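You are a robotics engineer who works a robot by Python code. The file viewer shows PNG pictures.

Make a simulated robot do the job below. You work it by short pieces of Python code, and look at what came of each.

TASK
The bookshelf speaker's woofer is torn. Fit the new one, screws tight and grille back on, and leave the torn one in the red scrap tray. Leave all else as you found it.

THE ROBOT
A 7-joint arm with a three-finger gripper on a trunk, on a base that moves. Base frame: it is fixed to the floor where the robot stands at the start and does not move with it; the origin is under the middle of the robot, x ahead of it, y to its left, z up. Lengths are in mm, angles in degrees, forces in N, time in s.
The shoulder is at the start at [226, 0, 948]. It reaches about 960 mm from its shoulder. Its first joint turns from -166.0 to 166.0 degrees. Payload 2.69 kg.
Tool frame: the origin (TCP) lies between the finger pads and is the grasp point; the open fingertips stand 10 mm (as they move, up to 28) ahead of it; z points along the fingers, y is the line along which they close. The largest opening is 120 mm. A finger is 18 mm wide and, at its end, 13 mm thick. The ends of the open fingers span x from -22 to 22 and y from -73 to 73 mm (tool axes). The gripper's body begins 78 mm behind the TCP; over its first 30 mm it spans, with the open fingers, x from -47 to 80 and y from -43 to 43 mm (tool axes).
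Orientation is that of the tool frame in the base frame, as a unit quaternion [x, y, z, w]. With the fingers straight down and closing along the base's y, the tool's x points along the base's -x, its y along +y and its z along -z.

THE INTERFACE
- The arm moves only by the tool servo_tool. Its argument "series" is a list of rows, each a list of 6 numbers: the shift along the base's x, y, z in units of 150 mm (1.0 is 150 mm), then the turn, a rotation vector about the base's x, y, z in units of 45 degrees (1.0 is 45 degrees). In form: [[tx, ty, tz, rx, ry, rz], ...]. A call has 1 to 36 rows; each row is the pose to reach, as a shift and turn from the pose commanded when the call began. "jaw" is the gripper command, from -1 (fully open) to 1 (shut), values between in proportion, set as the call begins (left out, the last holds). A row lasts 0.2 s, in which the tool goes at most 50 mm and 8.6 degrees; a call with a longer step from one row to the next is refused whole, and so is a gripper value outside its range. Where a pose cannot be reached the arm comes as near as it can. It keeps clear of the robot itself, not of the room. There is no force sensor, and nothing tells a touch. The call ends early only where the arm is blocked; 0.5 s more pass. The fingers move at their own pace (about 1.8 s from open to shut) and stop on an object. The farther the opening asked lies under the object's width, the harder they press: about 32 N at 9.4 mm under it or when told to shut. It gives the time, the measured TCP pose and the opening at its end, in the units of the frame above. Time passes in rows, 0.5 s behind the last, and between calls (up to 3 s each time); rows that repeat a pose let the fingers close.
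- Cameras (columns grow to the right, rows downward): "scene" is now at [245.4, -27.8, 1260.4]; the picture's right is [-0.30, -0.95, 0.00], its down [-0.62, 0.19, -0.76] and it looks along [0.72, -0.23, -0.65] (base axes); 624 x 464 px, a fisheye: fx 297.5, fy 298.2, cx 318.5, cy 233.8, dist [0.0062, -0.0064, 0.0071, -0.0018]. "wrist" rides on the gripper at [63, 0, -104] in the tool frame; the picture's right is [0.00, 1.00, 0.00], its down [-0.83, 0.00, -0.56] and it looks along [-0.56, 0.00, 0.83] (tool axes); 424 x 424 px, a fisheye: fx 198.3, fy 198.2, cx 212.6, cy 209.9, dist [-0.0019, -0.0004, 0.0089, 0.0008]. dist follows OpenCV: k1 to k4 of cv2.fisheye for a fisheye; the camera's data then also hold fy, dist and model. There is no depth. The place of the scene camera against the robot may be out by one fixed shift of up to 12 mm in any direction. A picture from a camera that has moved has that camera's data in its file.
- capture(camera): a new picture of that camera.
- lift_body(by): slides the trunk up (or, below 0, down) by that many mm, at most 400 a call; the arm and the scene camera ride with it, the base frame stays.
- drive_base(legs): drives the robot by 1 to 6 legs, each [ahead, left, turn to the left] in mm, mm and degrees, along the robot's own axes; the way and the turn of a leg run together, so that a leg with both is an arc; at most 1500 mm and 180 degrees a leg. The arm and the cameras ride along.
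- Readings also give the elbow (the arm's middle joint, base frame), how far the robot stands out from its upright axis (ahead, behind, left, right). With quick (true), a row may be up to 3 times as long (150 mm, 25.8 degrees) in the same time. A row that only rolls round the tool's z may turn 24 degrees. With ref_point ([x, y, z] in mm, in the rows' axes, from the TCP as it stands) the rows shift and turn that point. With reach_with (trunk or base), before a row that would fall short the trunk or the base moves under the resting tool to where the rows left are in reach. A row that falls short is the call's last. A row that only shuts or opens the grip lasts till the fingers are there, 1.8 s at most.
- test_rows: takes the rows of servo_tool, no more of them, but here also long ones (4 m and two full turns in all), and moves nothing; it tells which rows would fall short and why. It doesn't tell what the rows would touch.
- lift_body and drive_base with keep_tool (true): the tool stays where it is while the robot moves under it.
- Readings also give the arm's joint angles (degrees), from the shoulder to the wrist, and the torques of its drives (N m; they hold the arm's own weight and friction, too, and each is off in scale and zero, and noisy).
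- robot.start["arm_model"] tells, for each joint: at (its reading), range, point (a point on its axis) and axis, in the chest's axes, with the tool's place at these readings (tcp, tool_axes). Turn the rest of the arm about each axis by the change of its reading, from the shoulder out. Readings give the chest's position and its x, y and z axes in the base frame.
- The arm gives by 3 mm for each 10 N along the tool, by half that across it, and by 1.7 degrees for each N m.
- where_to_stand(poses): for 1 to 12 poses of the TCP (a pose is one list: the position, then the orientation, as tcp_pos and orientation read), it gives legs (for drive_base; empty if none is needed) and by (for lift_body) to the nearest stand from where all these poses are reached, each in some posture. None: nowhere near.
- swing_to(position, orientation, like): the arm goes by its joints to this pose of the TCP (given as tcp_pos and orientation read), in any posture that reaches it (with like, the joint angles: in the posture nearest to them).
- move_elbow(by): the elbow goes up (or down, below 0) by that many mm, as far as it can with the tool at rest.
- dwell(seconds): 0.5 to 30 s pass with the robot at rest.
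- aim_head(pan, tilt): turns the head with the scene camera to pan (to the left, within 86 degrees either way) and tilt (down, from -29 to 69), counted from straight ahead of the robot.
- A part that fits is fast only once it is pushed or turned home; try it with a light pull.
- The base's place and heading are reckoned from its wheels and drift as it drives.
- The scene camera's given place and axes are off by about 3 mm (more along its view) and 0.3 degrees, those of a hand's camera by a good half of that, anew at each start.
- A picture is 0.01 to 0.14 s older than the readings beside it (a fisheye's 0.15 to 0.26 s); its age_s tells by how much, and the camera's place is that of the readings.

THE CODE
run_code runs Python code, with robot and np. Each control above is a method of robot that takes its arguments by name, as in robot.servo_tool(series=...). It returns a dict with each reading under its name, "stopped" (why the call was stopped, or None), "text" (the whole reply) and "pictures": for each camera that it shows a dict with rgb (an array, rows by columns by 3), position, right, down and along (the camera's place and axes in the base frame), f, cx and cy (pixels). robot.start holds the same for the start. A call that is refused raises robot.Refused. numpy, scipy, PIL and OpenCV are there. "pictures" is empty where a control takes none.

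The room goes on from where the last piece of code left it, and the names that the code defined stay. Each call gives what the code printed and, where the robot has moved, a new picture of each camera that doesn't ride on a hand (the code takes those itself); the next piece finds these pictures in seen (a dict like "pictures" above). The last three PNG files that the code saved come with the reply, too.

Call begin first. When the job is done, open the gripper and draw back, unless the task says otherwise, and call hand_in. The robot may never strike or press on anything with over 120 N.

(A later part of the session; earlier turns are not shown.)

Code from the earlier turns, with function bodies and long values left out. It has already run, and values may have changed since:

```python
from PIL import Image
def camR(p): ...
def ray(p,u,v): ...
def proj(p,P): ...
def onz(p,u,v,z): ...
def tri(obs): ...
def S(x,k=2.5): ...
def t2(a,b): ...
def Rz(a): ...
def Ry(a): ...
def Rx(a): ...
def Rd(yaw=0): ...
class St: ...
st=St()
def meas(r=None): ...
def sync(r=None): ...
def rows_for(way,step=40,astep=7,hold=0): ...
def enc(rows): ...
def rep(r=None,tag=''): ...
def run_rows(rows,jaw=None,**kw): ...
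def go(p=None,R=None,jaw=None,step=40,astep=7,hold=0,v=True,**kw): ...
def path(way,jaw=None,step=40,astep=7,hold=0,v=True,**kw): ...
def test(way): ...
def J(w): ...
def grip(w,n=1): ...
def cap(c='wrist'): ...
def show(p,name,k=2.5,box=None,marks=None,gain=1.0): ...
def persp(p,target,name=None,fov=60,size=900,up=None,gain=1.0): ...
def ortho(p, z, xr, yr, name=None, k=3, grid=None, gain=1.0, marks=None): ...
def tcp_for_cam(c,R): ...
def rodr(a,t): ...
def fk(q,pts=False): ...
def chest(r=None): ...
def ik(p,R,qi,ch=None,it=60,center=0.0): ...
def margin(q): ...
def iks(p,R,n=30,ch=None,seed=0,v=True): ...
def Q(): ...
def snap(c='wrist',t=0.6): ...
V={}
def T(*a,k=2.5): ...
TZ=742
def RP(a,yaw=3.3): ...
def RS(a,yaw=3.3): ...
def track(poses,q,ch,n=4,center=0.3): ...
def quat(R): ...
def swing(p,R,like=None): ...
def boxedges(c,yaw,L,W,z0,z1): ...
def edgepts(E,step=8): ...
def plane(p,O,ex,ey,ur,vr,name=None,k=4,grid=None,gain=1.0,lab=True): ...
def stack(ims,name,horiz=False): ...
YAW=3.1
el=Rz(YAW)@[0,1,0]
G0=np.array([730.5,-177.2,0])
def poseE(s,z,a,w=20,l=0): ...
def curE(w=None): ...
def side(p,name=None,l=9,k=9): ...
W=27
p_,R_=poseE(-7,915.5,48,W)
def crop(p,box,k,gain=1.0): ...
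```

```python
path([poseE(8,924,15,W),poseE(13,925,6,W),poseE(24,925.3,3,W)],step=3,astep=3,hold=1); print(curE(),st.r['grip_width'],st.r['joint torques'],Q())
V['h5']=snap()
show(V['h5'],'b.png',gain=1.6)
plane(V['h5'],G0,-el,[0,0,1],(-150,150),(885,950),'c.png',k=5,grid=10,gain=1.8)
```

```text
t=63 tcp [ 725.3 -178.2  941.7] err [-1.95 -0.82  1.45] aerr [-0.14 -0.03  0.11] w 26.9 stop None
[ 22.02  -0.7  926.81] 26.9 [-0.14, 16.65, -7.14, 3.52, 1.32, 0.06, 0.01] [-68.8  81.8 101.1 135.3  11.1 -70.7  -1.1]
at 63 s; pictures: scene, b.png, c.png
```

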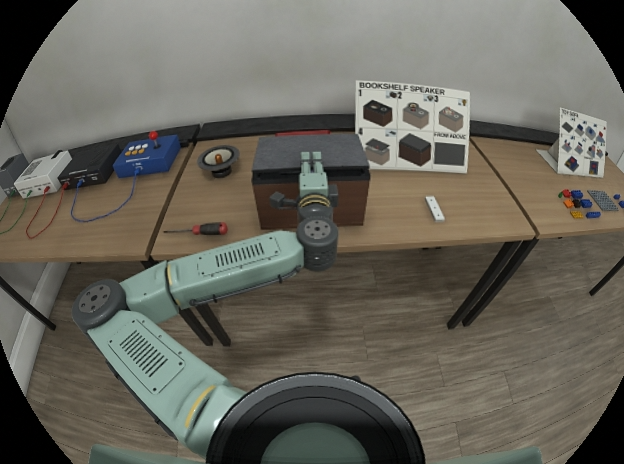

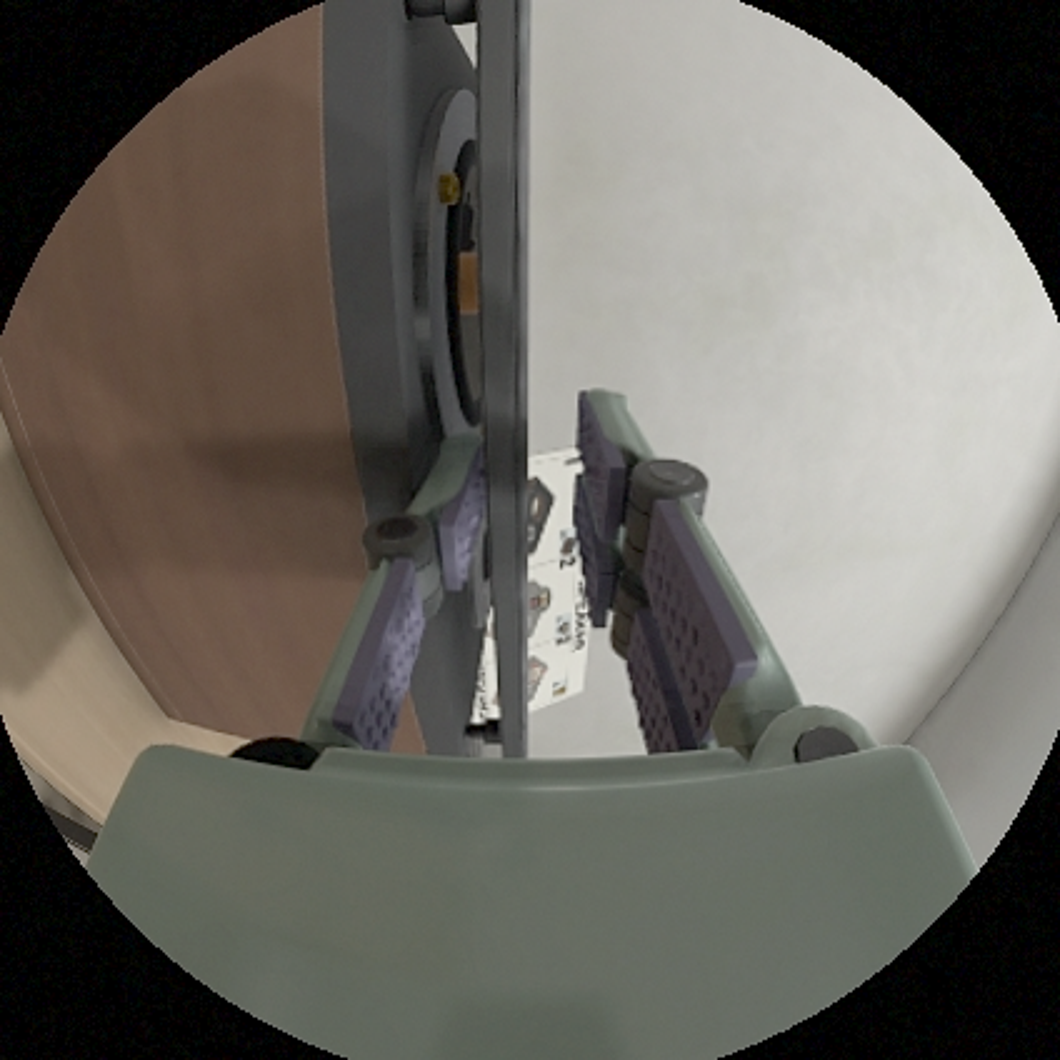

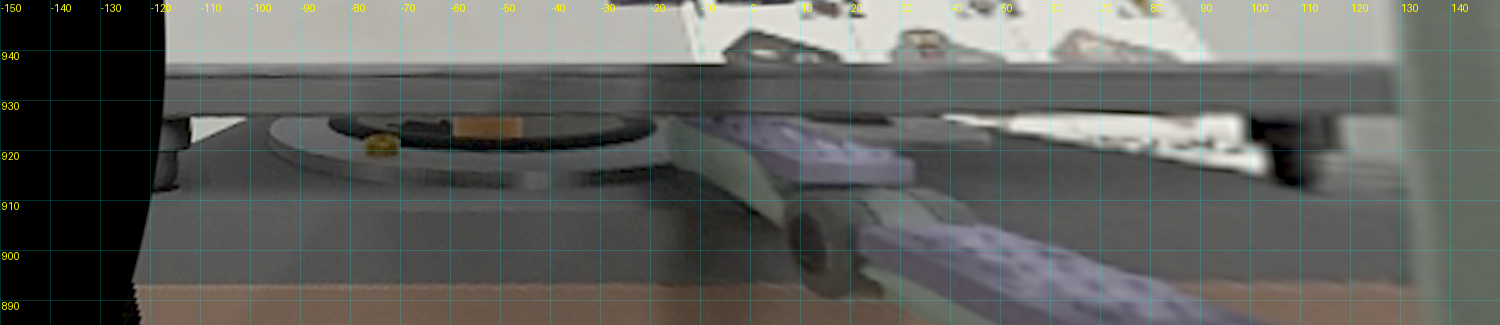

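```python
go(st.cp+[0,0,-4],jaw=J(18),hold=2); print(curE())
go(st.cp+[0,0,-3],jaw=1,hold=4); print(curE(),st.r['joint torques'])
V['h6']=snap(); print(st.r['grip_width'])
grip_pose=(st.cp.copy(),st.cR.copy(),meas())
show(V['h6'],'b.png',gain=1.6)
plane(V['h6'],G0,-el,[0,0,1],(-150,150),(885,950),'c.png',k=5,grid=10,gain=1.8)
```

```text
t=64 tcp [ 726.5 -177.4  933. ] err [-0.75 -0.02 -3.25] aerr [-0.14 -0.14  0.11] w 17.4 stop None
[ 23.52   0.05 922.91]
 t=65 tcp [ 726.8 -177.2  933.1] err [-0.45  0.18 -0.15] aerr [ 0.15 -0.65 -0.07] w 11.0 stop None
[ 24.06   0.18 926.46] [0.12, 16.1, -5.98, 4.45, 0.64, -0.08, 0.08]
11.0
at 66 s; pictures: scene, b.png, c.png
```

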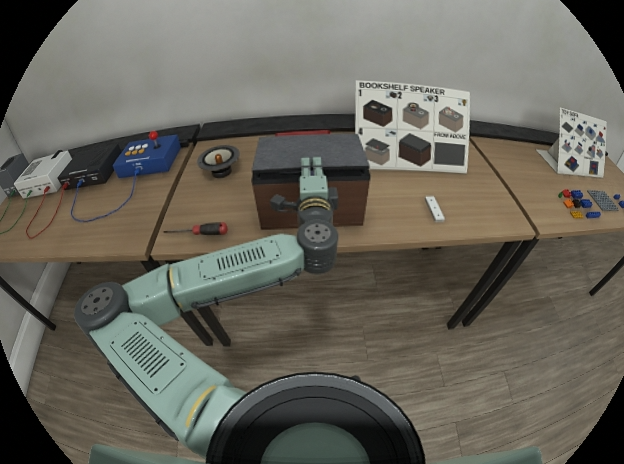

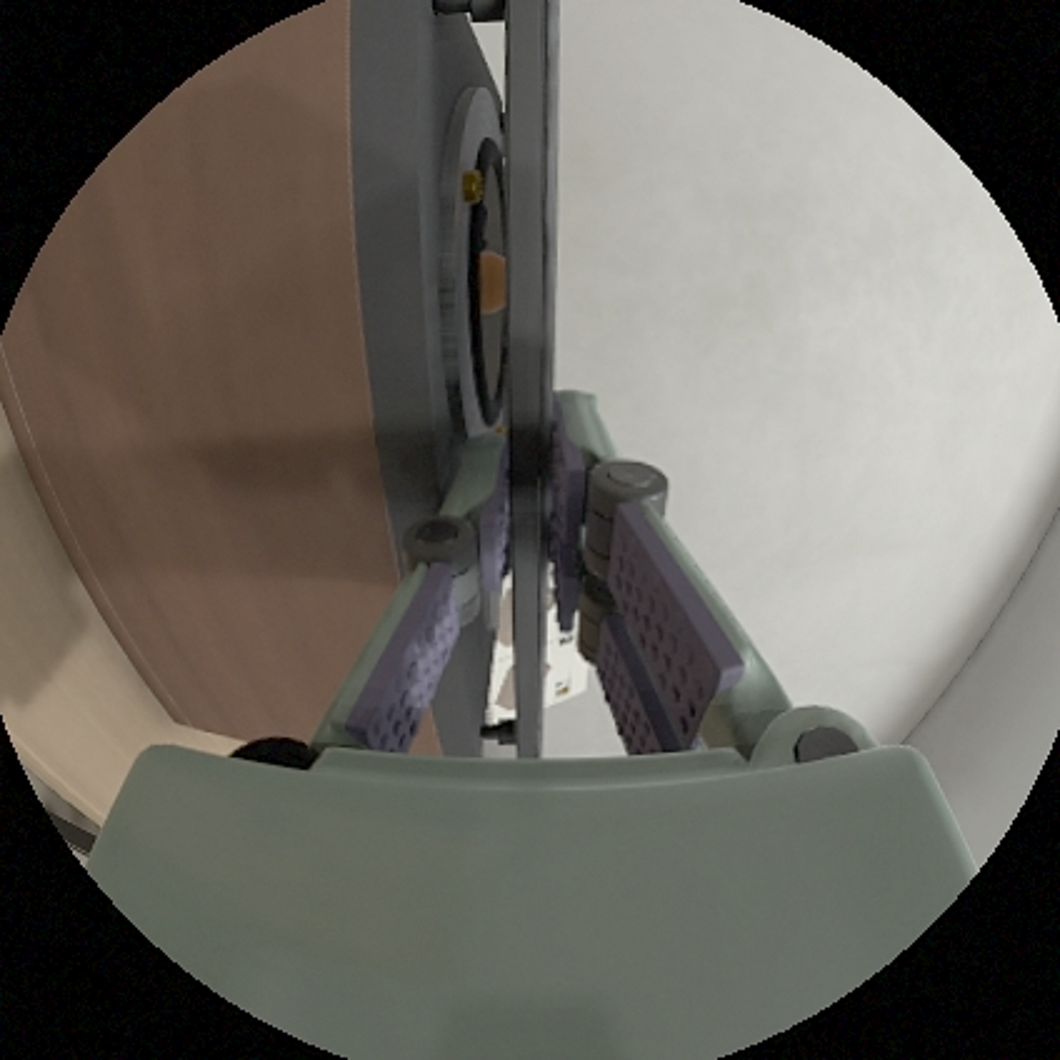

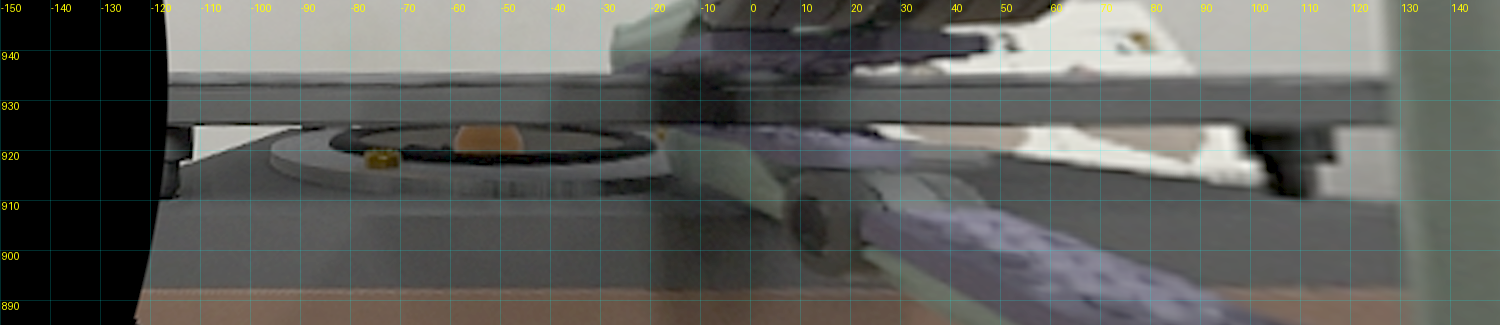

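```python
p0=st.cp.copy()
go(p0+[0,0,3],RS(1,YAW),step=2,astep=1,hold=1); print(st.r['joint torques'])
go(p0+[0,0,15],RS(0,YAW),step=3,astep=1,hold=1); print(st.r['joint torques'])
V['h7']=snap()
go(p0+[0,0,45],RS(0,YAW),step=8,hold=1); print(st.r['joint torques'])
V['h8']=snap(); print(st.r['grip_width'])
show(V['h7'],'b.png',gain=1.6);show(V['h8'],'c.png',gain=1.6)
```

```text
t=67 tcp [ 726.2 -178.1  935.8] err [-1.05 -0.72 -0.45] aerr [-0.04  0.43  0.05] w 11.0 stop None
[0.59, 17.4, -8.45, 5.4, 1.97, -0.05, 0.1]
 t=68 tcp [ 727.5 -177.4  948.6] err [ 0.25 -0.02  0.35] aerr [-0.06  0.17  0.17] w 11.0 stop None
[-0.31, 16.2, -7.57, 4.81, 2.15, 0.03, 0.02]
 t=70 tcp [ 726.9 -177.8  980.3] err [-0.35 -0.42  2.05] aerr [-0.18  0.28  0.17] w 11.0 stop None
[-0.05, 16.64, -7.94, 4.72, 2.14, -0.02, 0.13]
11.0
at 71 s; pictures: scene, b.png, c.png
```

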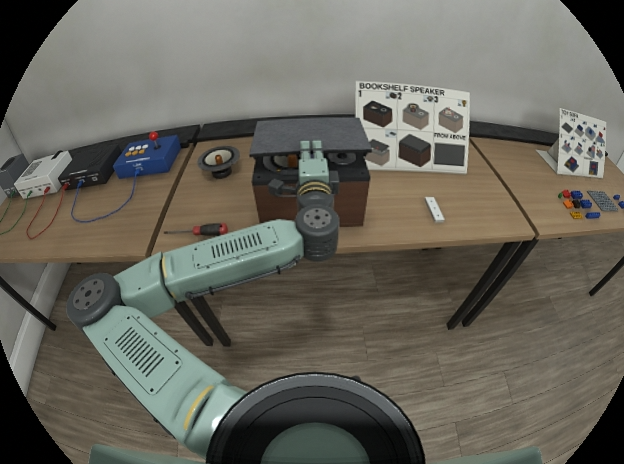

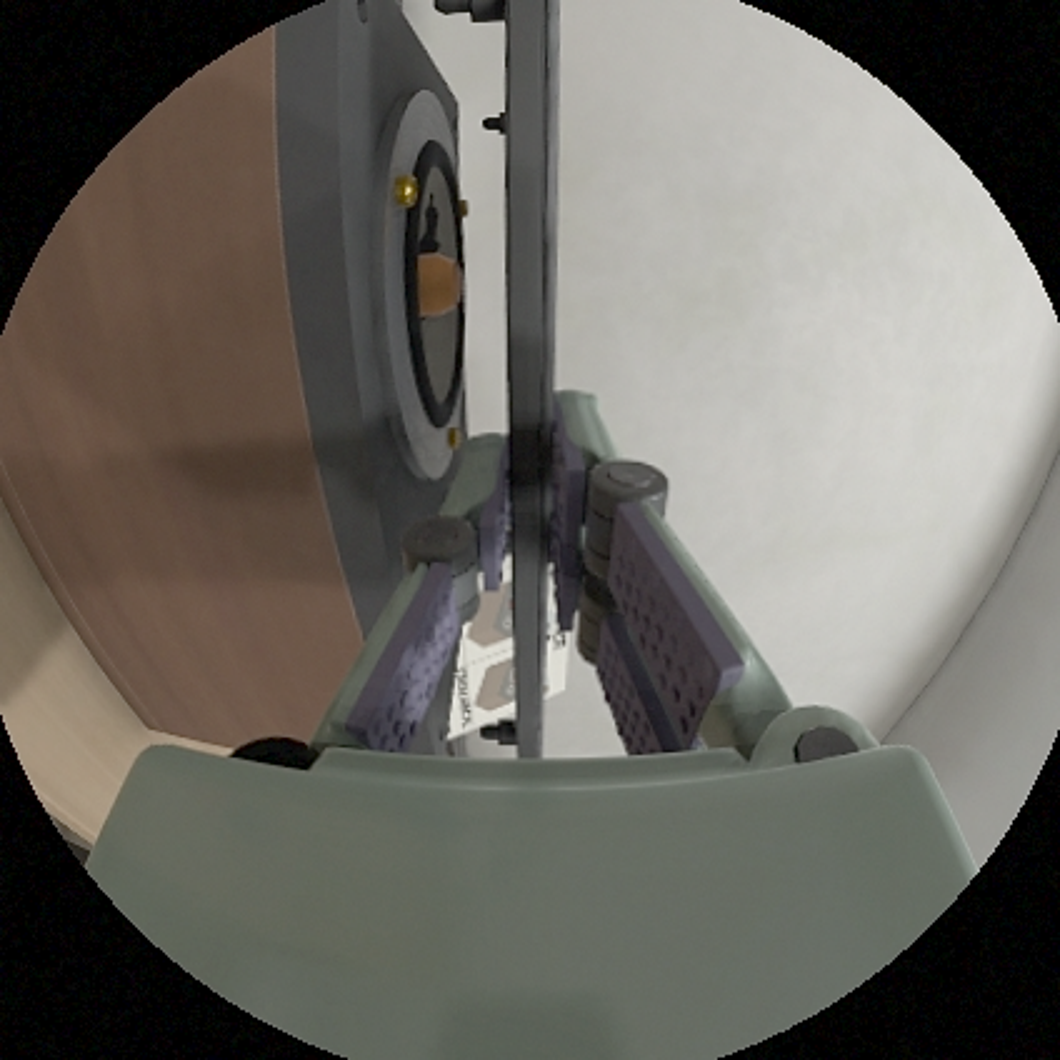

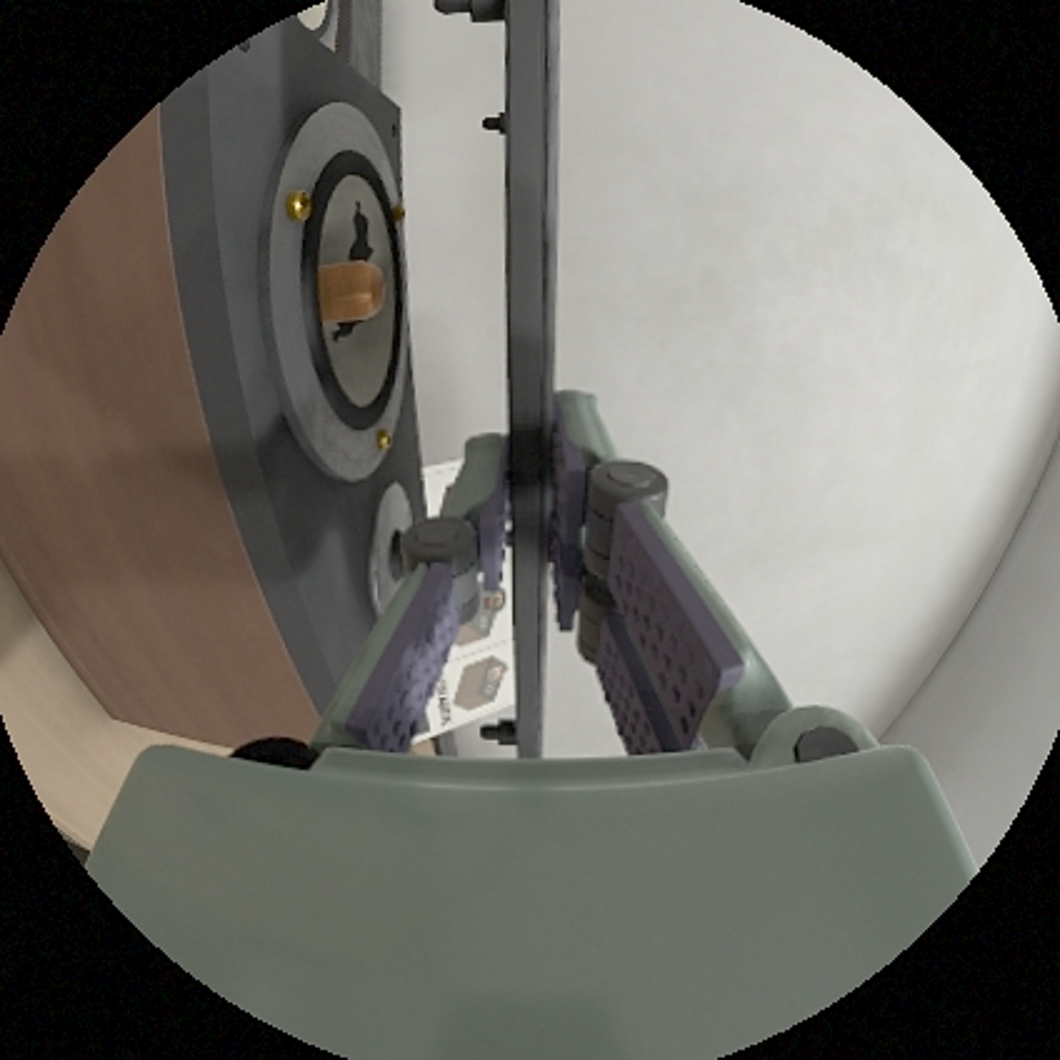

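```python
go(st.cp+[0,0,20],step=10)
r=robot.drive_base(legs=[[25,-550,0]]); sync(r); print(r['text'])
V['p1']=snap(); sB=cap('scene')
ortho(sB,TZ,(600,1050),(-1000,-450),'b.png',k=2,grid=50)
show(V['p1'],'c.png')
```

```text
t=72 tcp [ 727.5 -177.7  997.5] err [ 0.25 -0.32 -0.75] aerr [-0.18  0.28  0.17] w 11.0 stop None
time_s: 76.4
tcp_pos: [753.1, -726.5, 998.5]
orientation: [0.486, 0.515, 0.513, 0.485]
grip_width: 11.0
joint angles: [-68.6, 84.7, 94.6, 136.6, 6.5, -71.5, 0.7]
joint torques: [-0.17, 17.62, -8.07, 3.81, 2.01, 0.15, 0.09]
elbow: [352.8, -415.5, 998.1]
trunk travel left (down, up): [-612.0, 2.0]
robot x, y, heading: [-38.8, -741.4, 0.1]
stands out: [819.0, 306.0, 384.0, 306.0]
chest position: [88.8, -737.7, 1035.3]
chest axes: [[1.0, -0.0006, 0.0], [0.0006, 1.0, -0.0001], [0.0, 0.0001, 1.0]]
head pan, tilt: [0.0, 47.9]
at 77 s; pictures: scene, b.png, c.png
```

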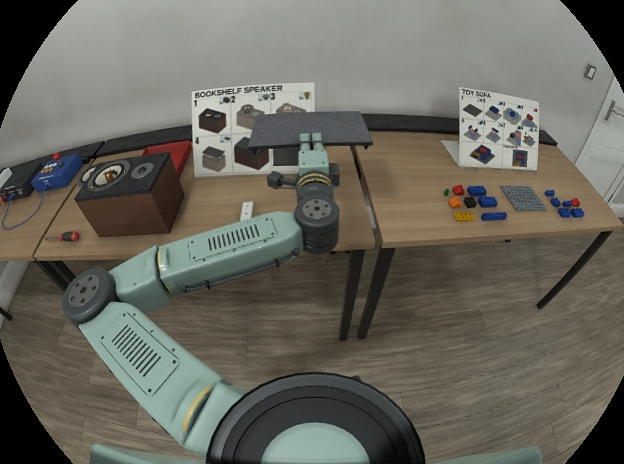

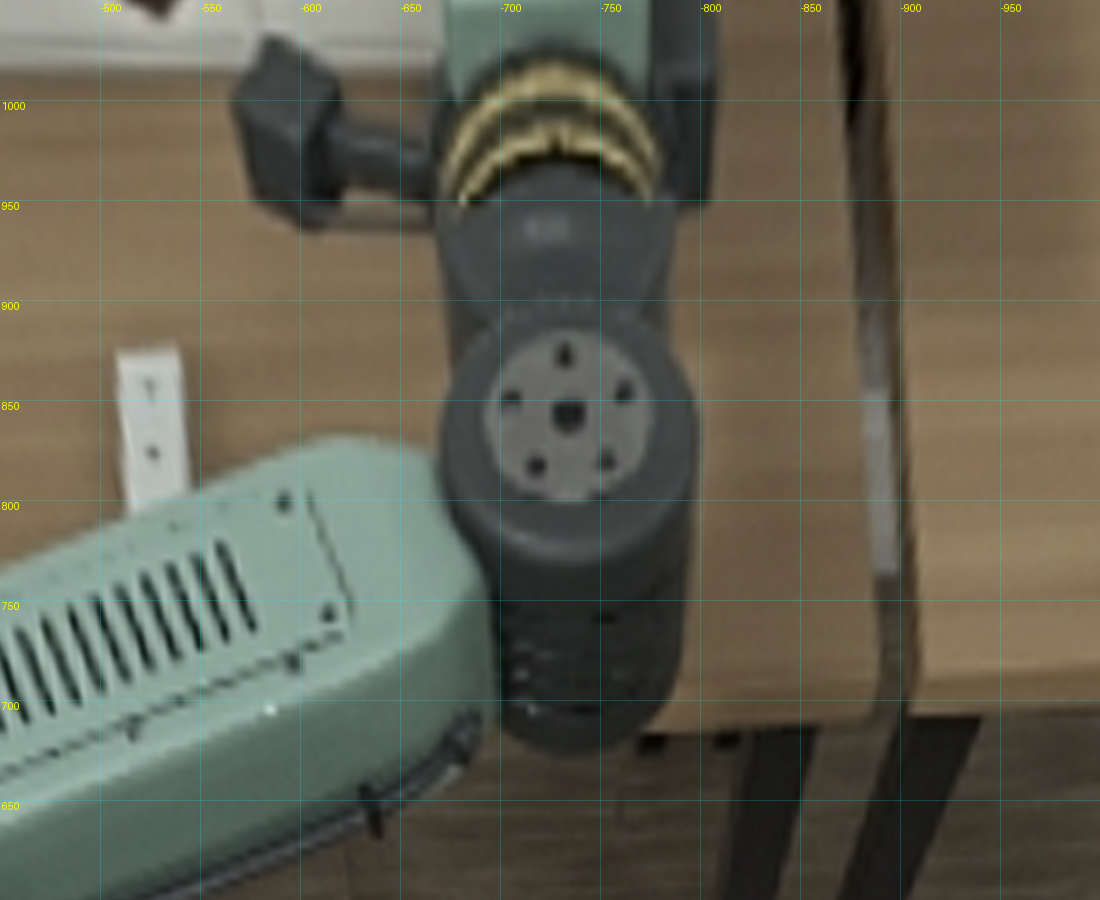

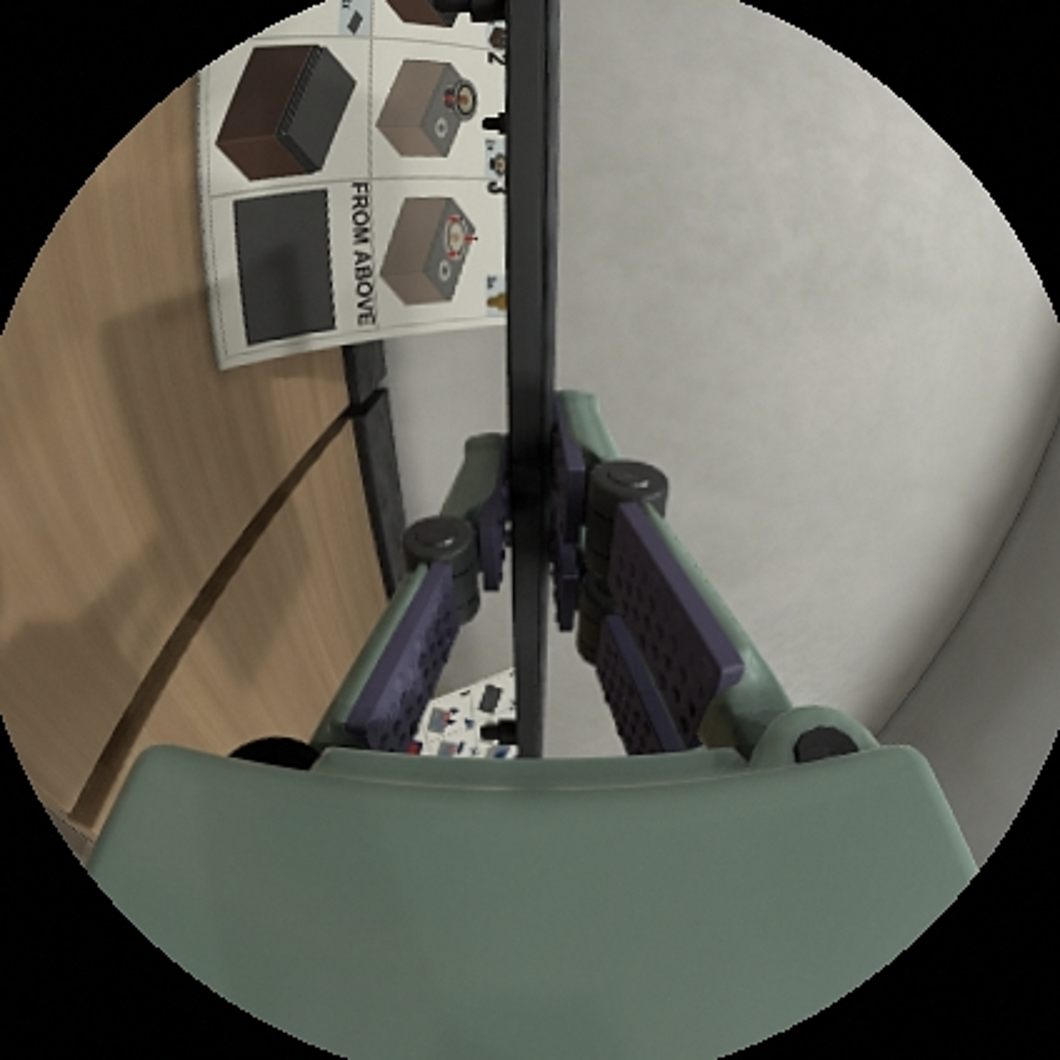

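```python
Rg=RS(0,3.6)
way=[([730,-730,930],Rg),([690,-732,825],Rg)]
r=test(way)
if 'would fall short' not in r['text']:
    path(way,step=20); print(Q(),st.r['elbow'])
    V['p2']=snap(); show(V['p2'],'c.png',gain=1.3)
    ortho(V['p2'],TZ,(620,950),(-950,-480),'b.png',k=2.5,grid=20,gain=1.3)
```

```text
every row is in reach
 t=79 tcp [ 691.9 -730.4  822.7] err [ 1.9  1.6 -2.3] aerr [-0.17  0.05  0.12] w 11.0 stop None
[-74.5  70.9 124.4 135.1  40.4 -73.4  -8.8] [307.1, -424.9, 896.9]
at 80 s; pictures: scene, c.png, b.png
```

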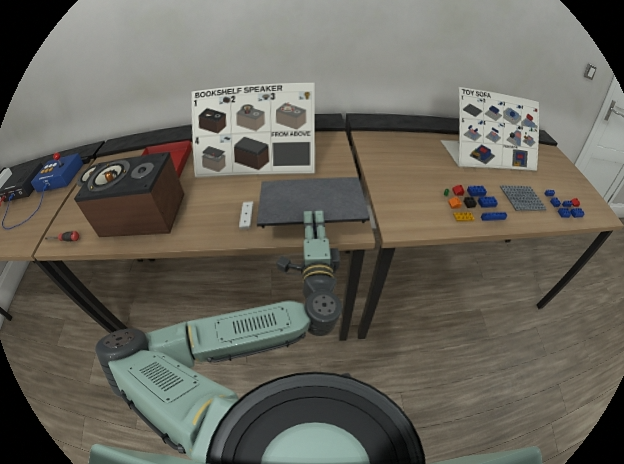

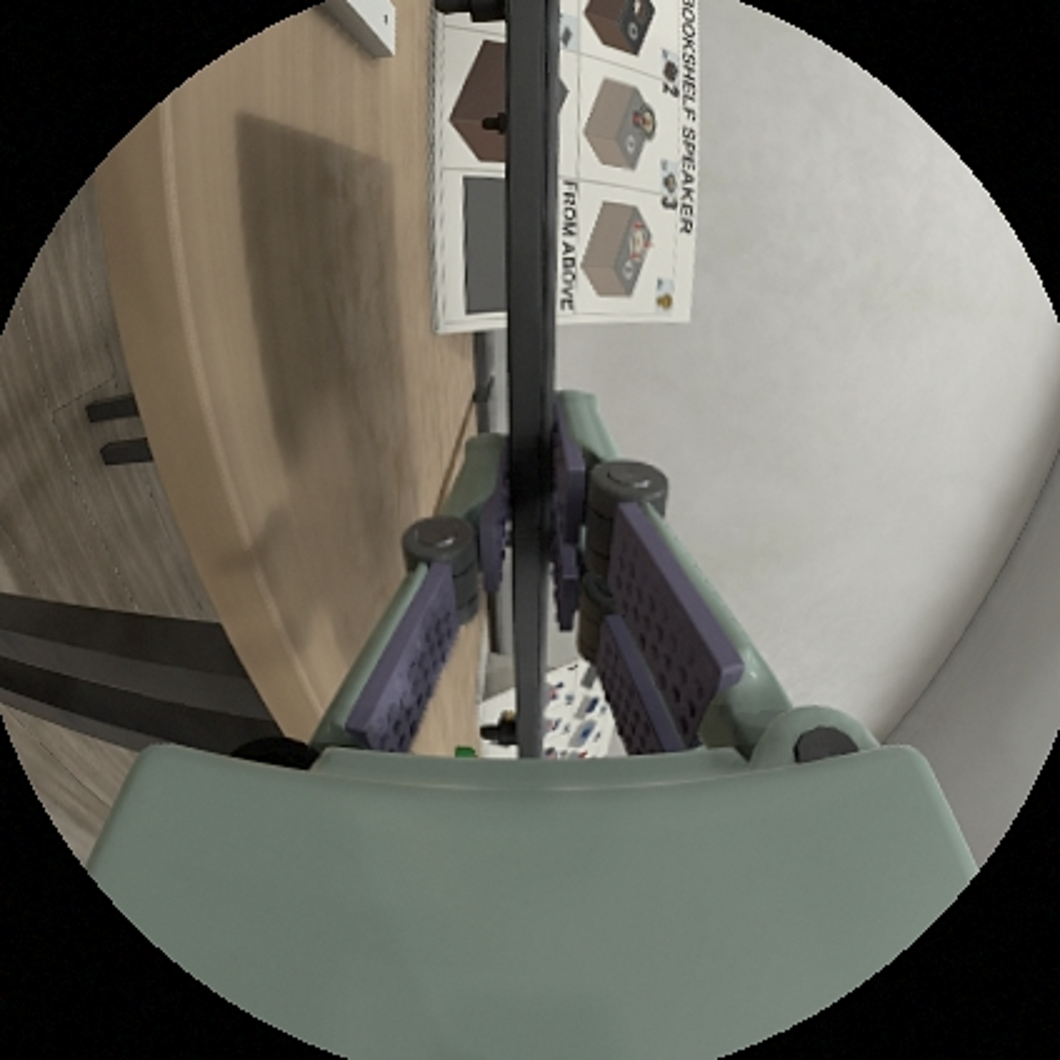

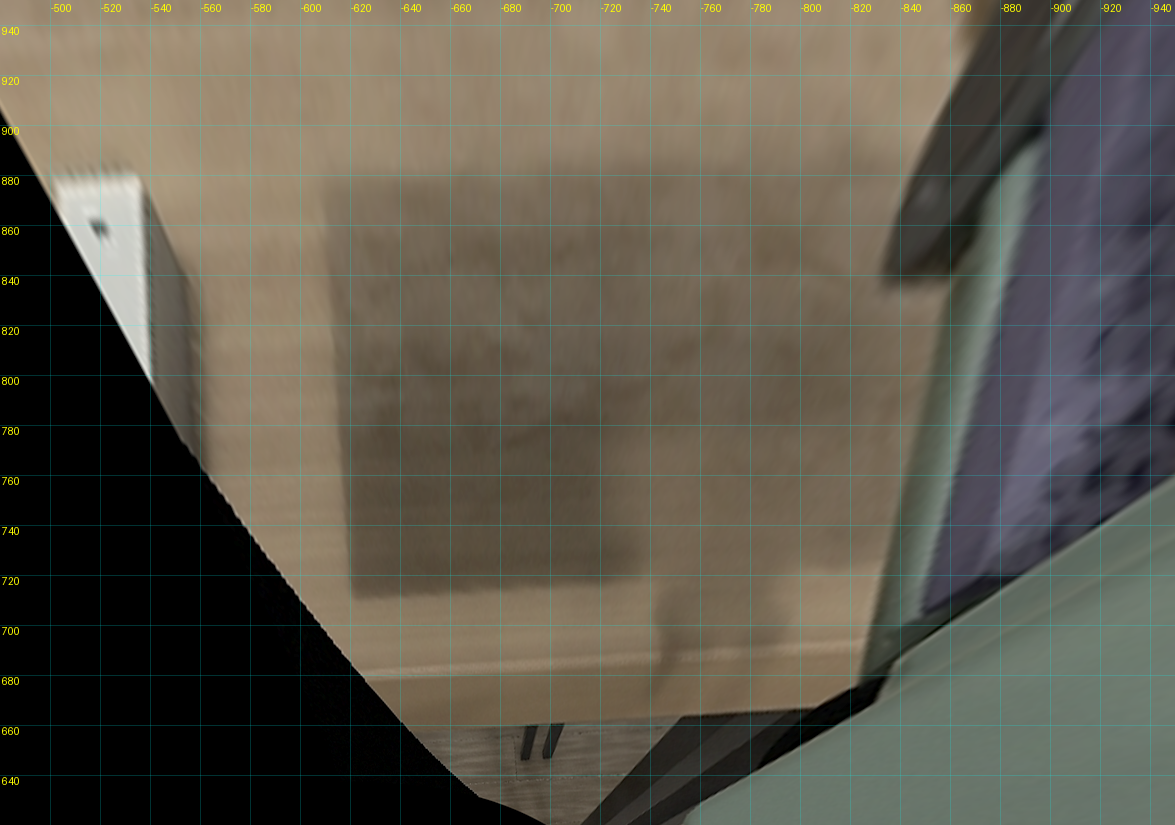

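```python
go([690,-733,780],Rg,step=12,hold=1); print(st.r['joint torques'])
go([690,-733,770],Rg,step=4,hold=1); print(st.r['joint torques'],Q())
V['p3']=snap(); show(V['p3'],'c.png',gain=1.3); rep()
```

```text
t=81 tcp [ 690.4 -734.6  778.8] err [ 0.4 -1.6 -1.2] aerr [-0.12  0.23  0.07] w 11.0 stop None
[0.06, 14.61, -6.52, 10.47, 1.93, -0.26, 0.13]
 t=82 tcp [ 689.8 -732.7  769.4] err [-0.2  0.3 -0.6] aerr [-0.12  0.23  0.07] w 11.0 stop None
[0.99, 13.32, -6.7, 9.77, 1.96, -0.33, 0.11] [-74.2  66.9 130.  128.6  47.7 -72.2 -13.3]
 t=83 tcp [ 689.7 -732.9  769.4] err [-0.3  0.1 -0.6] aerr [-0.12  0.23  0.07] w 11.0 stop None
at 83 s; pictures: scene, c.png
```

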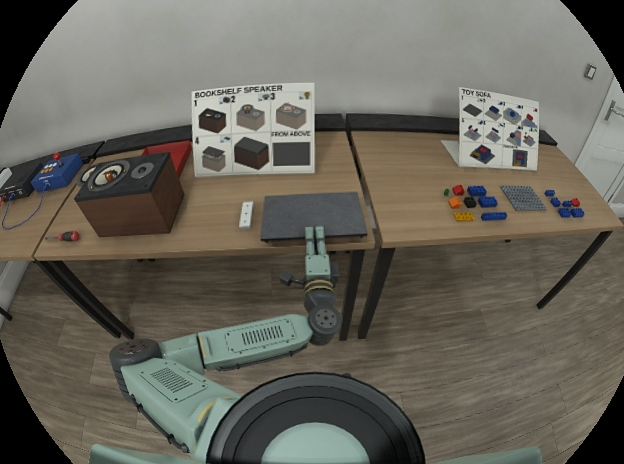

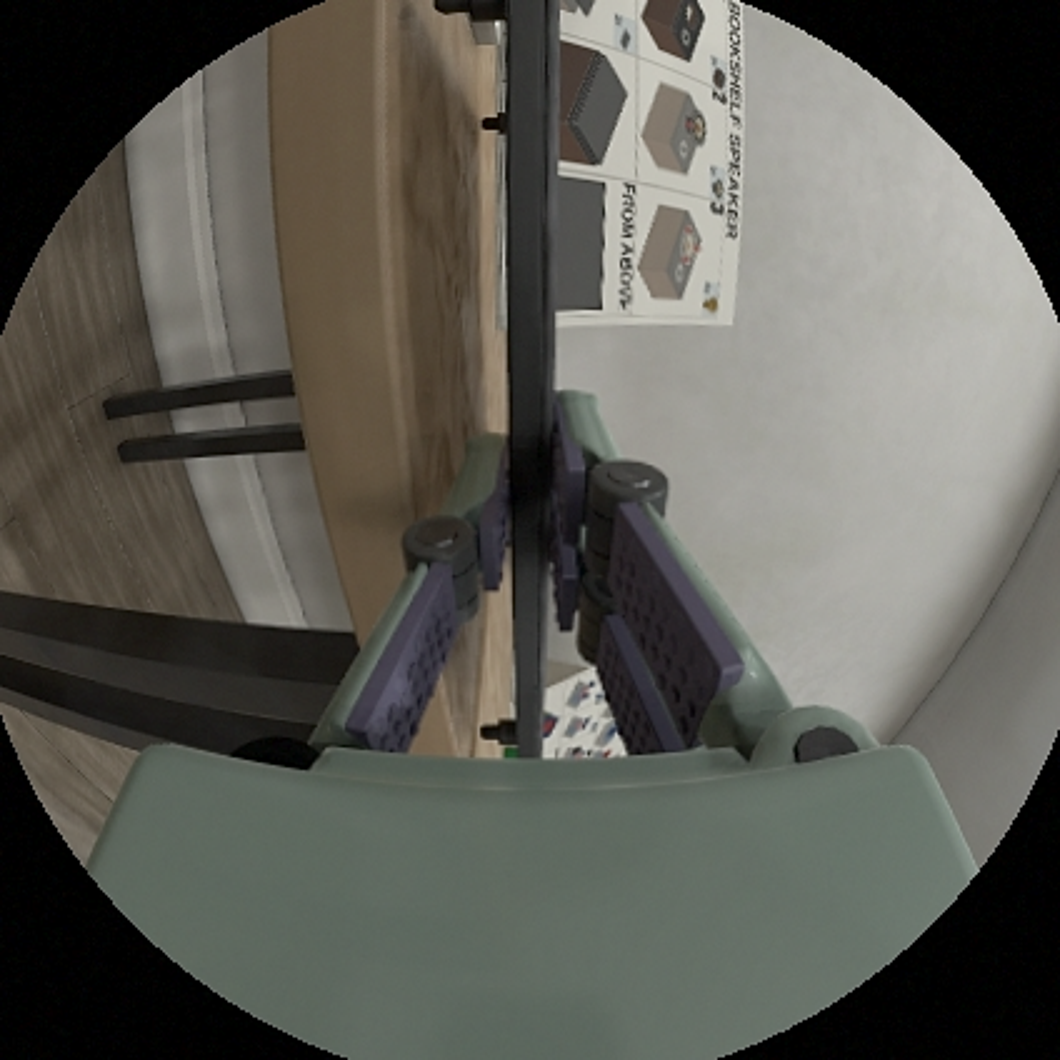

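```python
for z in [738,740,742,744]:
    print(z,[onz(V['p2'],S(u),S(v),z)[:2] for u,v in [(168,150),(188,300)]],[onz(V['p3'],S(u),S(v),z)[:2] for u,v in [(380,100),(388,300)]])
def intool(p,u,v,axis,val):
    o=p['R'].T@(np.asarray(p['position'])-p['tcp']); d=p['R'].T@ray(p,u,v)
    return o+d*(val-o[axis])/d[axis]
for nm,(u,v),zz in [('NL',(436,5),15),('NR',(481,733),15),('FL',(483,124),157)]:
    print(nm,intool(V['p3'],S(u),S(v),2,zz))
print(V['p3']['R'].T@(V['p3']['position']-V['p3']['tcp']))
```

```text
738 [array([ 685.84, -635.33]), array([ 689.41, -673.99])] [array([ 686.95, -637.81]), array([ 689.72, -682.55])]
740 [array([ 683.39, -636.26]), array([ 686.87, -674.02])] [array([ 680.28, -640.27]), array([ 682.88, -682.15])]
742 [array([ 680.93, -637.19]), array([ 684.34, -674.04])] [array([ 673.62, -642.73]), array([ 676.04, -681.75])]
744 [array([ 678.48, -638.12]), array([ 681.8 , -674.06])] [array([ 666.96, -645.19]), array([ 669.2 , -681.35])]
NL [121.93 -21.81  15.  ]
NR [-124.34  -21.91   15.  ]
FL [122.27 -24.39 157.  ]
[  63.33   -0.4  -103.16]
at 83 s; pictures: none, as the robot has not moved
```

```python
go([692,-733,765],Rg,step=3,hold=1); print(st.r['joint torques'])
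go([692,-733,762],Rg,step=1.5,hold=2); print(st.r['joint torques'])
V['p4']=snap()
go([692,-733,763.5],Rg,jaw=J(17),hold=4); print(st.r['joint torques'])
V['p5']=snap(); rep()
place_pose=(st.cp.copy(),st.cR.copy())
stack([crop(V[n],(130,0,300,310),4,1.5) for n in ['p4','p5']],'c.png',True)
```

```text
t=84 tcp [ 690.2 -733.5  763.6] err [-1.8 -0.5 -1.4] aerr [ 0.   -0.    0.18] w 11.0 stop None
[0.49, 13.54, -6.59, 9.89, 1.93, -0.33, -0.01]
 t=85 tcp [ 690.7 -733.9  763.2] err [-1.3 -0.9  1.2] aerr [-0.04 -0.52  0.12] w 11.0 stop None
[0.13, 13.53, -5.71, 9.59, 0.96, -0.05, 0.02]
 t=86 tcp [ 691.7 -733.6  765.5] err [-0.3 -0.6  2. ] aerr [ 0.   -0.    0.18] w 16.7 stop None
[0.35, 14.05, -6.12, 8.61, 0.88, -0.14, 0.11]
 t=87 tcp [ 691.8 -733.6  765.6] err [-0.2 -0.6  2.1] aerr [ 0.   -0.    0.18] w 16.7 stop None
at 87 s; pictures: scene, c.png
```

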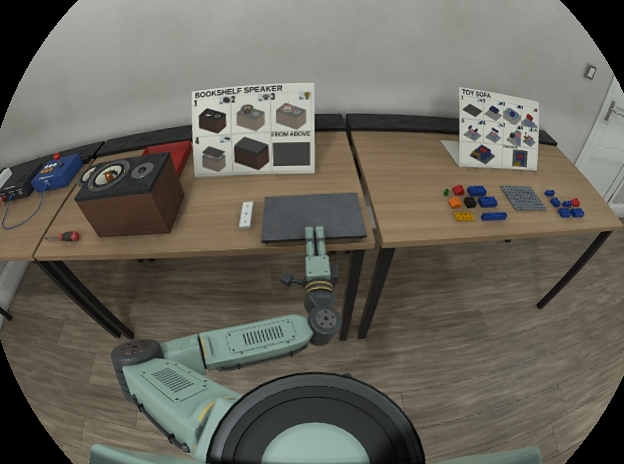

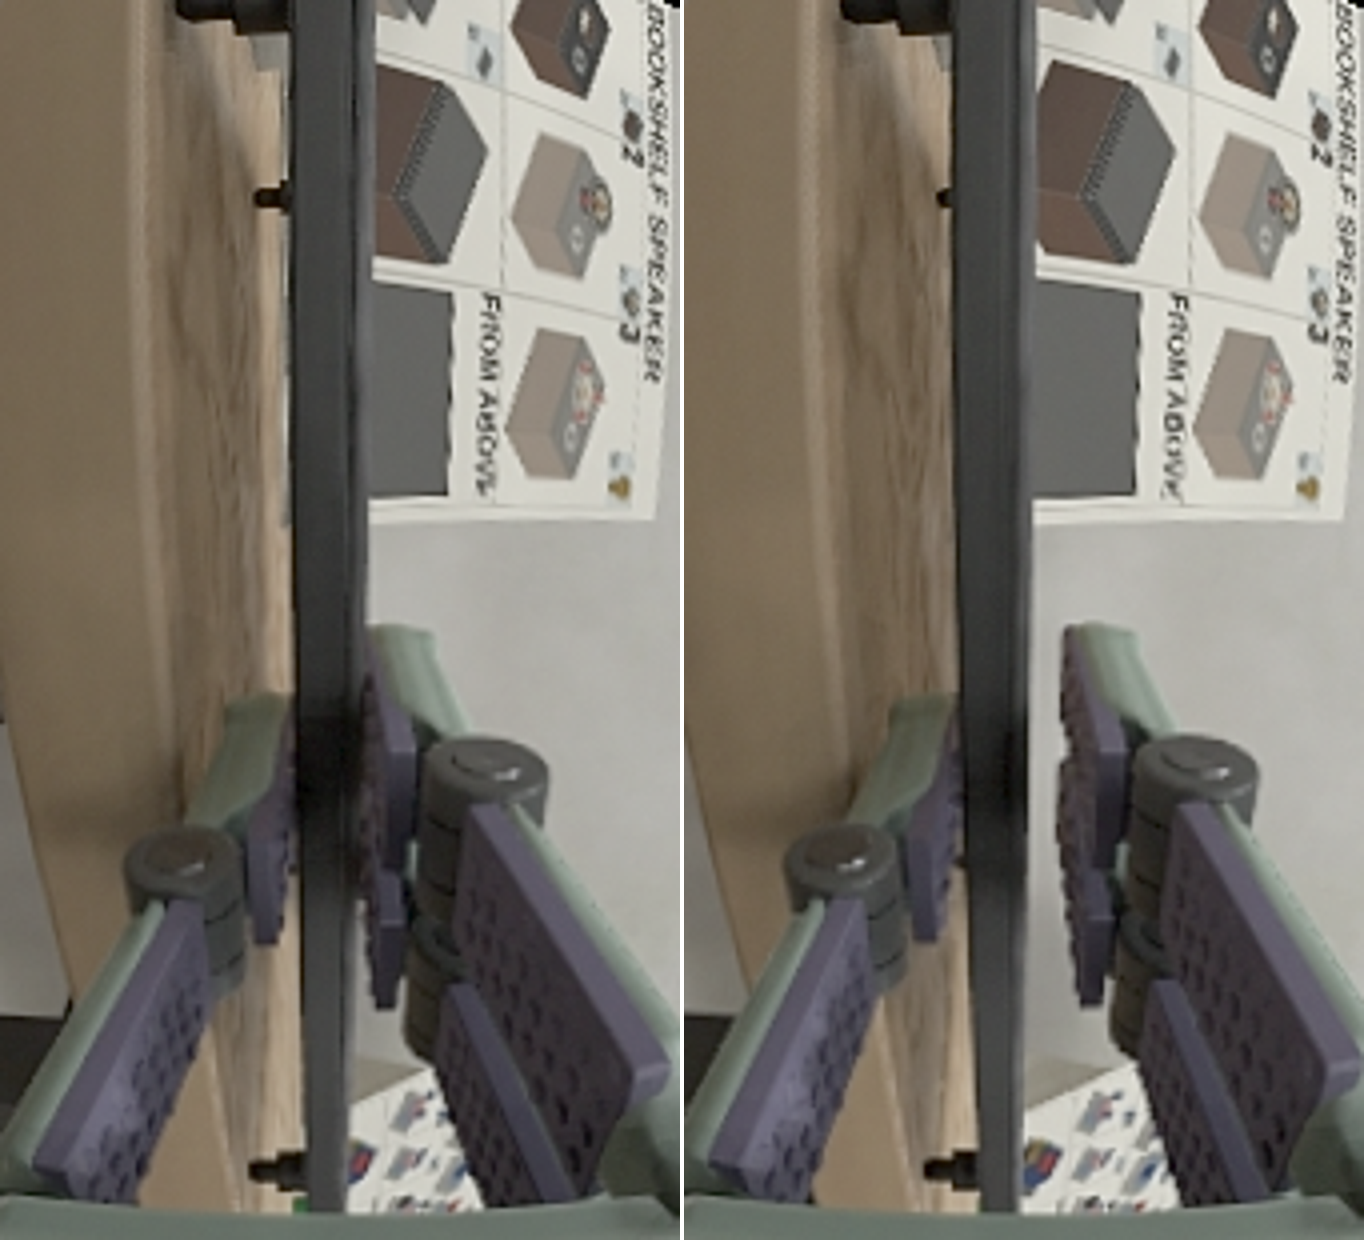

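```python
go([692,-733,762.3],Rg,hold=2); print(st.r['joint torques'])
V['p6']=snap()
go(st.cp-Rg[:,2]*5,Rg,step=2,hold=1); print(st.r['joint torques'])
V['p7']=snap()
stack([crop(V[n],(130,0,300,310),3.5,1.5) for n in ['p5','p6','p7']],'c.png',True)
```

```text
t=88 tcp [ 691.7 -733.6  765.3] err [-0.3 -0.6  3. ] aerr [ 0.   -0.    0.18] w 16.5 stop None
[0.12, 12.8, -4.89, 8.24, 0.43, -0.2, 0.05]
 t=89 tcp [ 687.3 -732.3  762.7] err [0.29 1.01 0.4 ] aerr [ 0.06 -0.06  0.24] w 16.8 stop None
[-0.49, 13.36, -5.23, 9.4, 0.88, -0.29, 0.04]
at 90 s; pictures: scene, c.png
```

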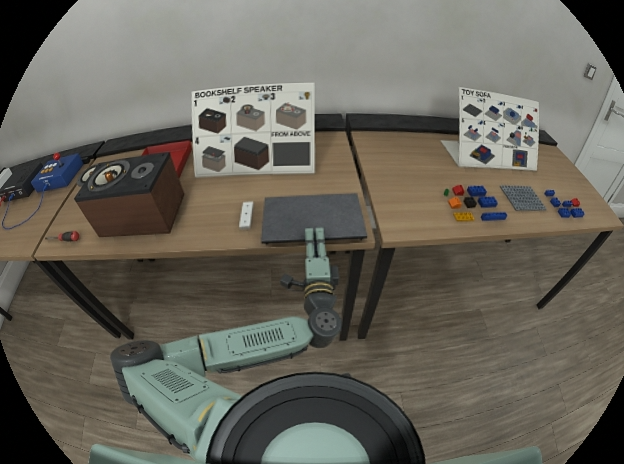

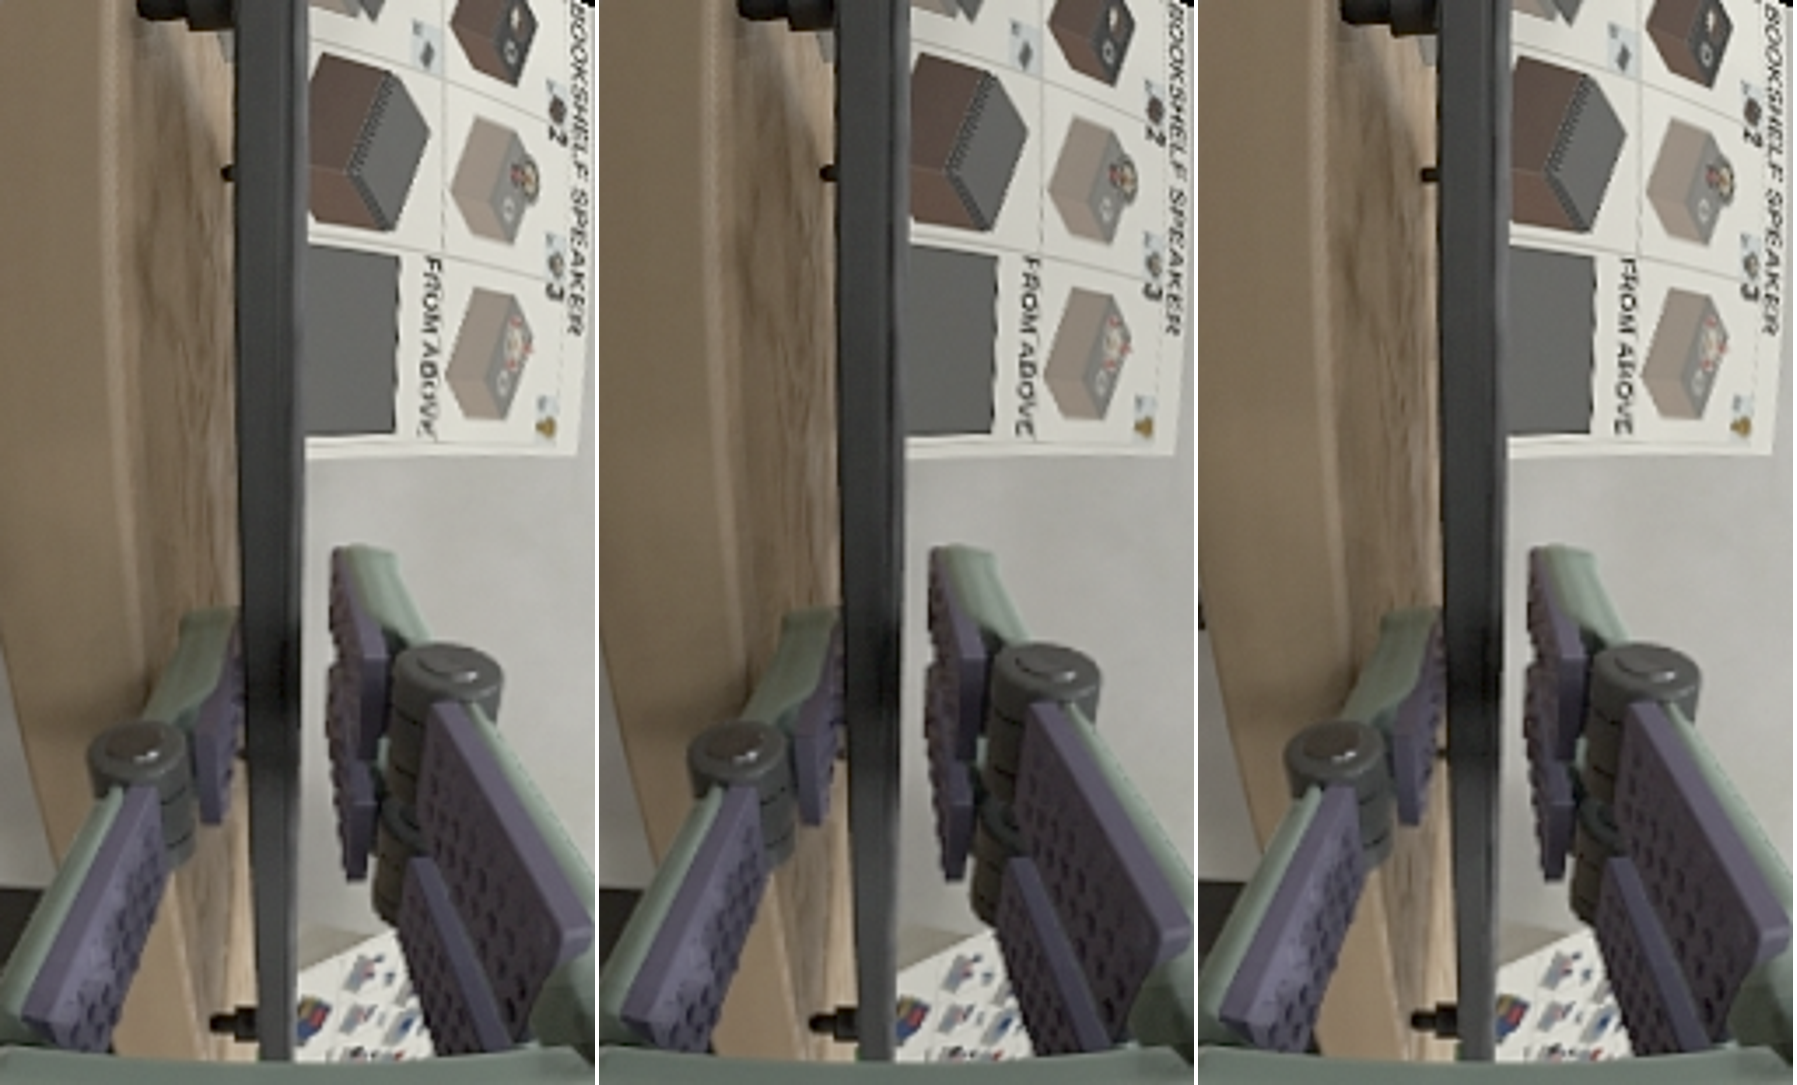

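```python
go(st.cp-Rg[:,2]*12+[0,0,0.5],Rg,step=3,hold=0); print(st.r['joint torques'])
go(st.cp-Rg[:,2]*25,Rg,step=6,hold=0); print(st.r['joint torques'],Q())
V['p8']=snap()
show(V['p8'],'c.png',gain=1.3)
```

```text
t=91 tcp [ 674.8 -734.9  762.4] err [-0.23 -0.83 -0.4 ] aerr [0.06 0.06 0.12] w 17.1 stop None
[0.14, 13.82, -6.04, 10.01, 1.63, -0.25, 0.07]
 t=93 tcp [ 649.3 -737.2  762.9] err [-0.78 -1.56  0.1 ] aerr [0.06 0.06 0.12] w 17.1 stop None
[0.11, 12.48, -5.87, 10.96, 1.7, -0.35, 0.14] [-77.4  66.8 136.3 132.6  52.7 -75.3 -13.2]
at 93 s; pictures: scene, c.png
```

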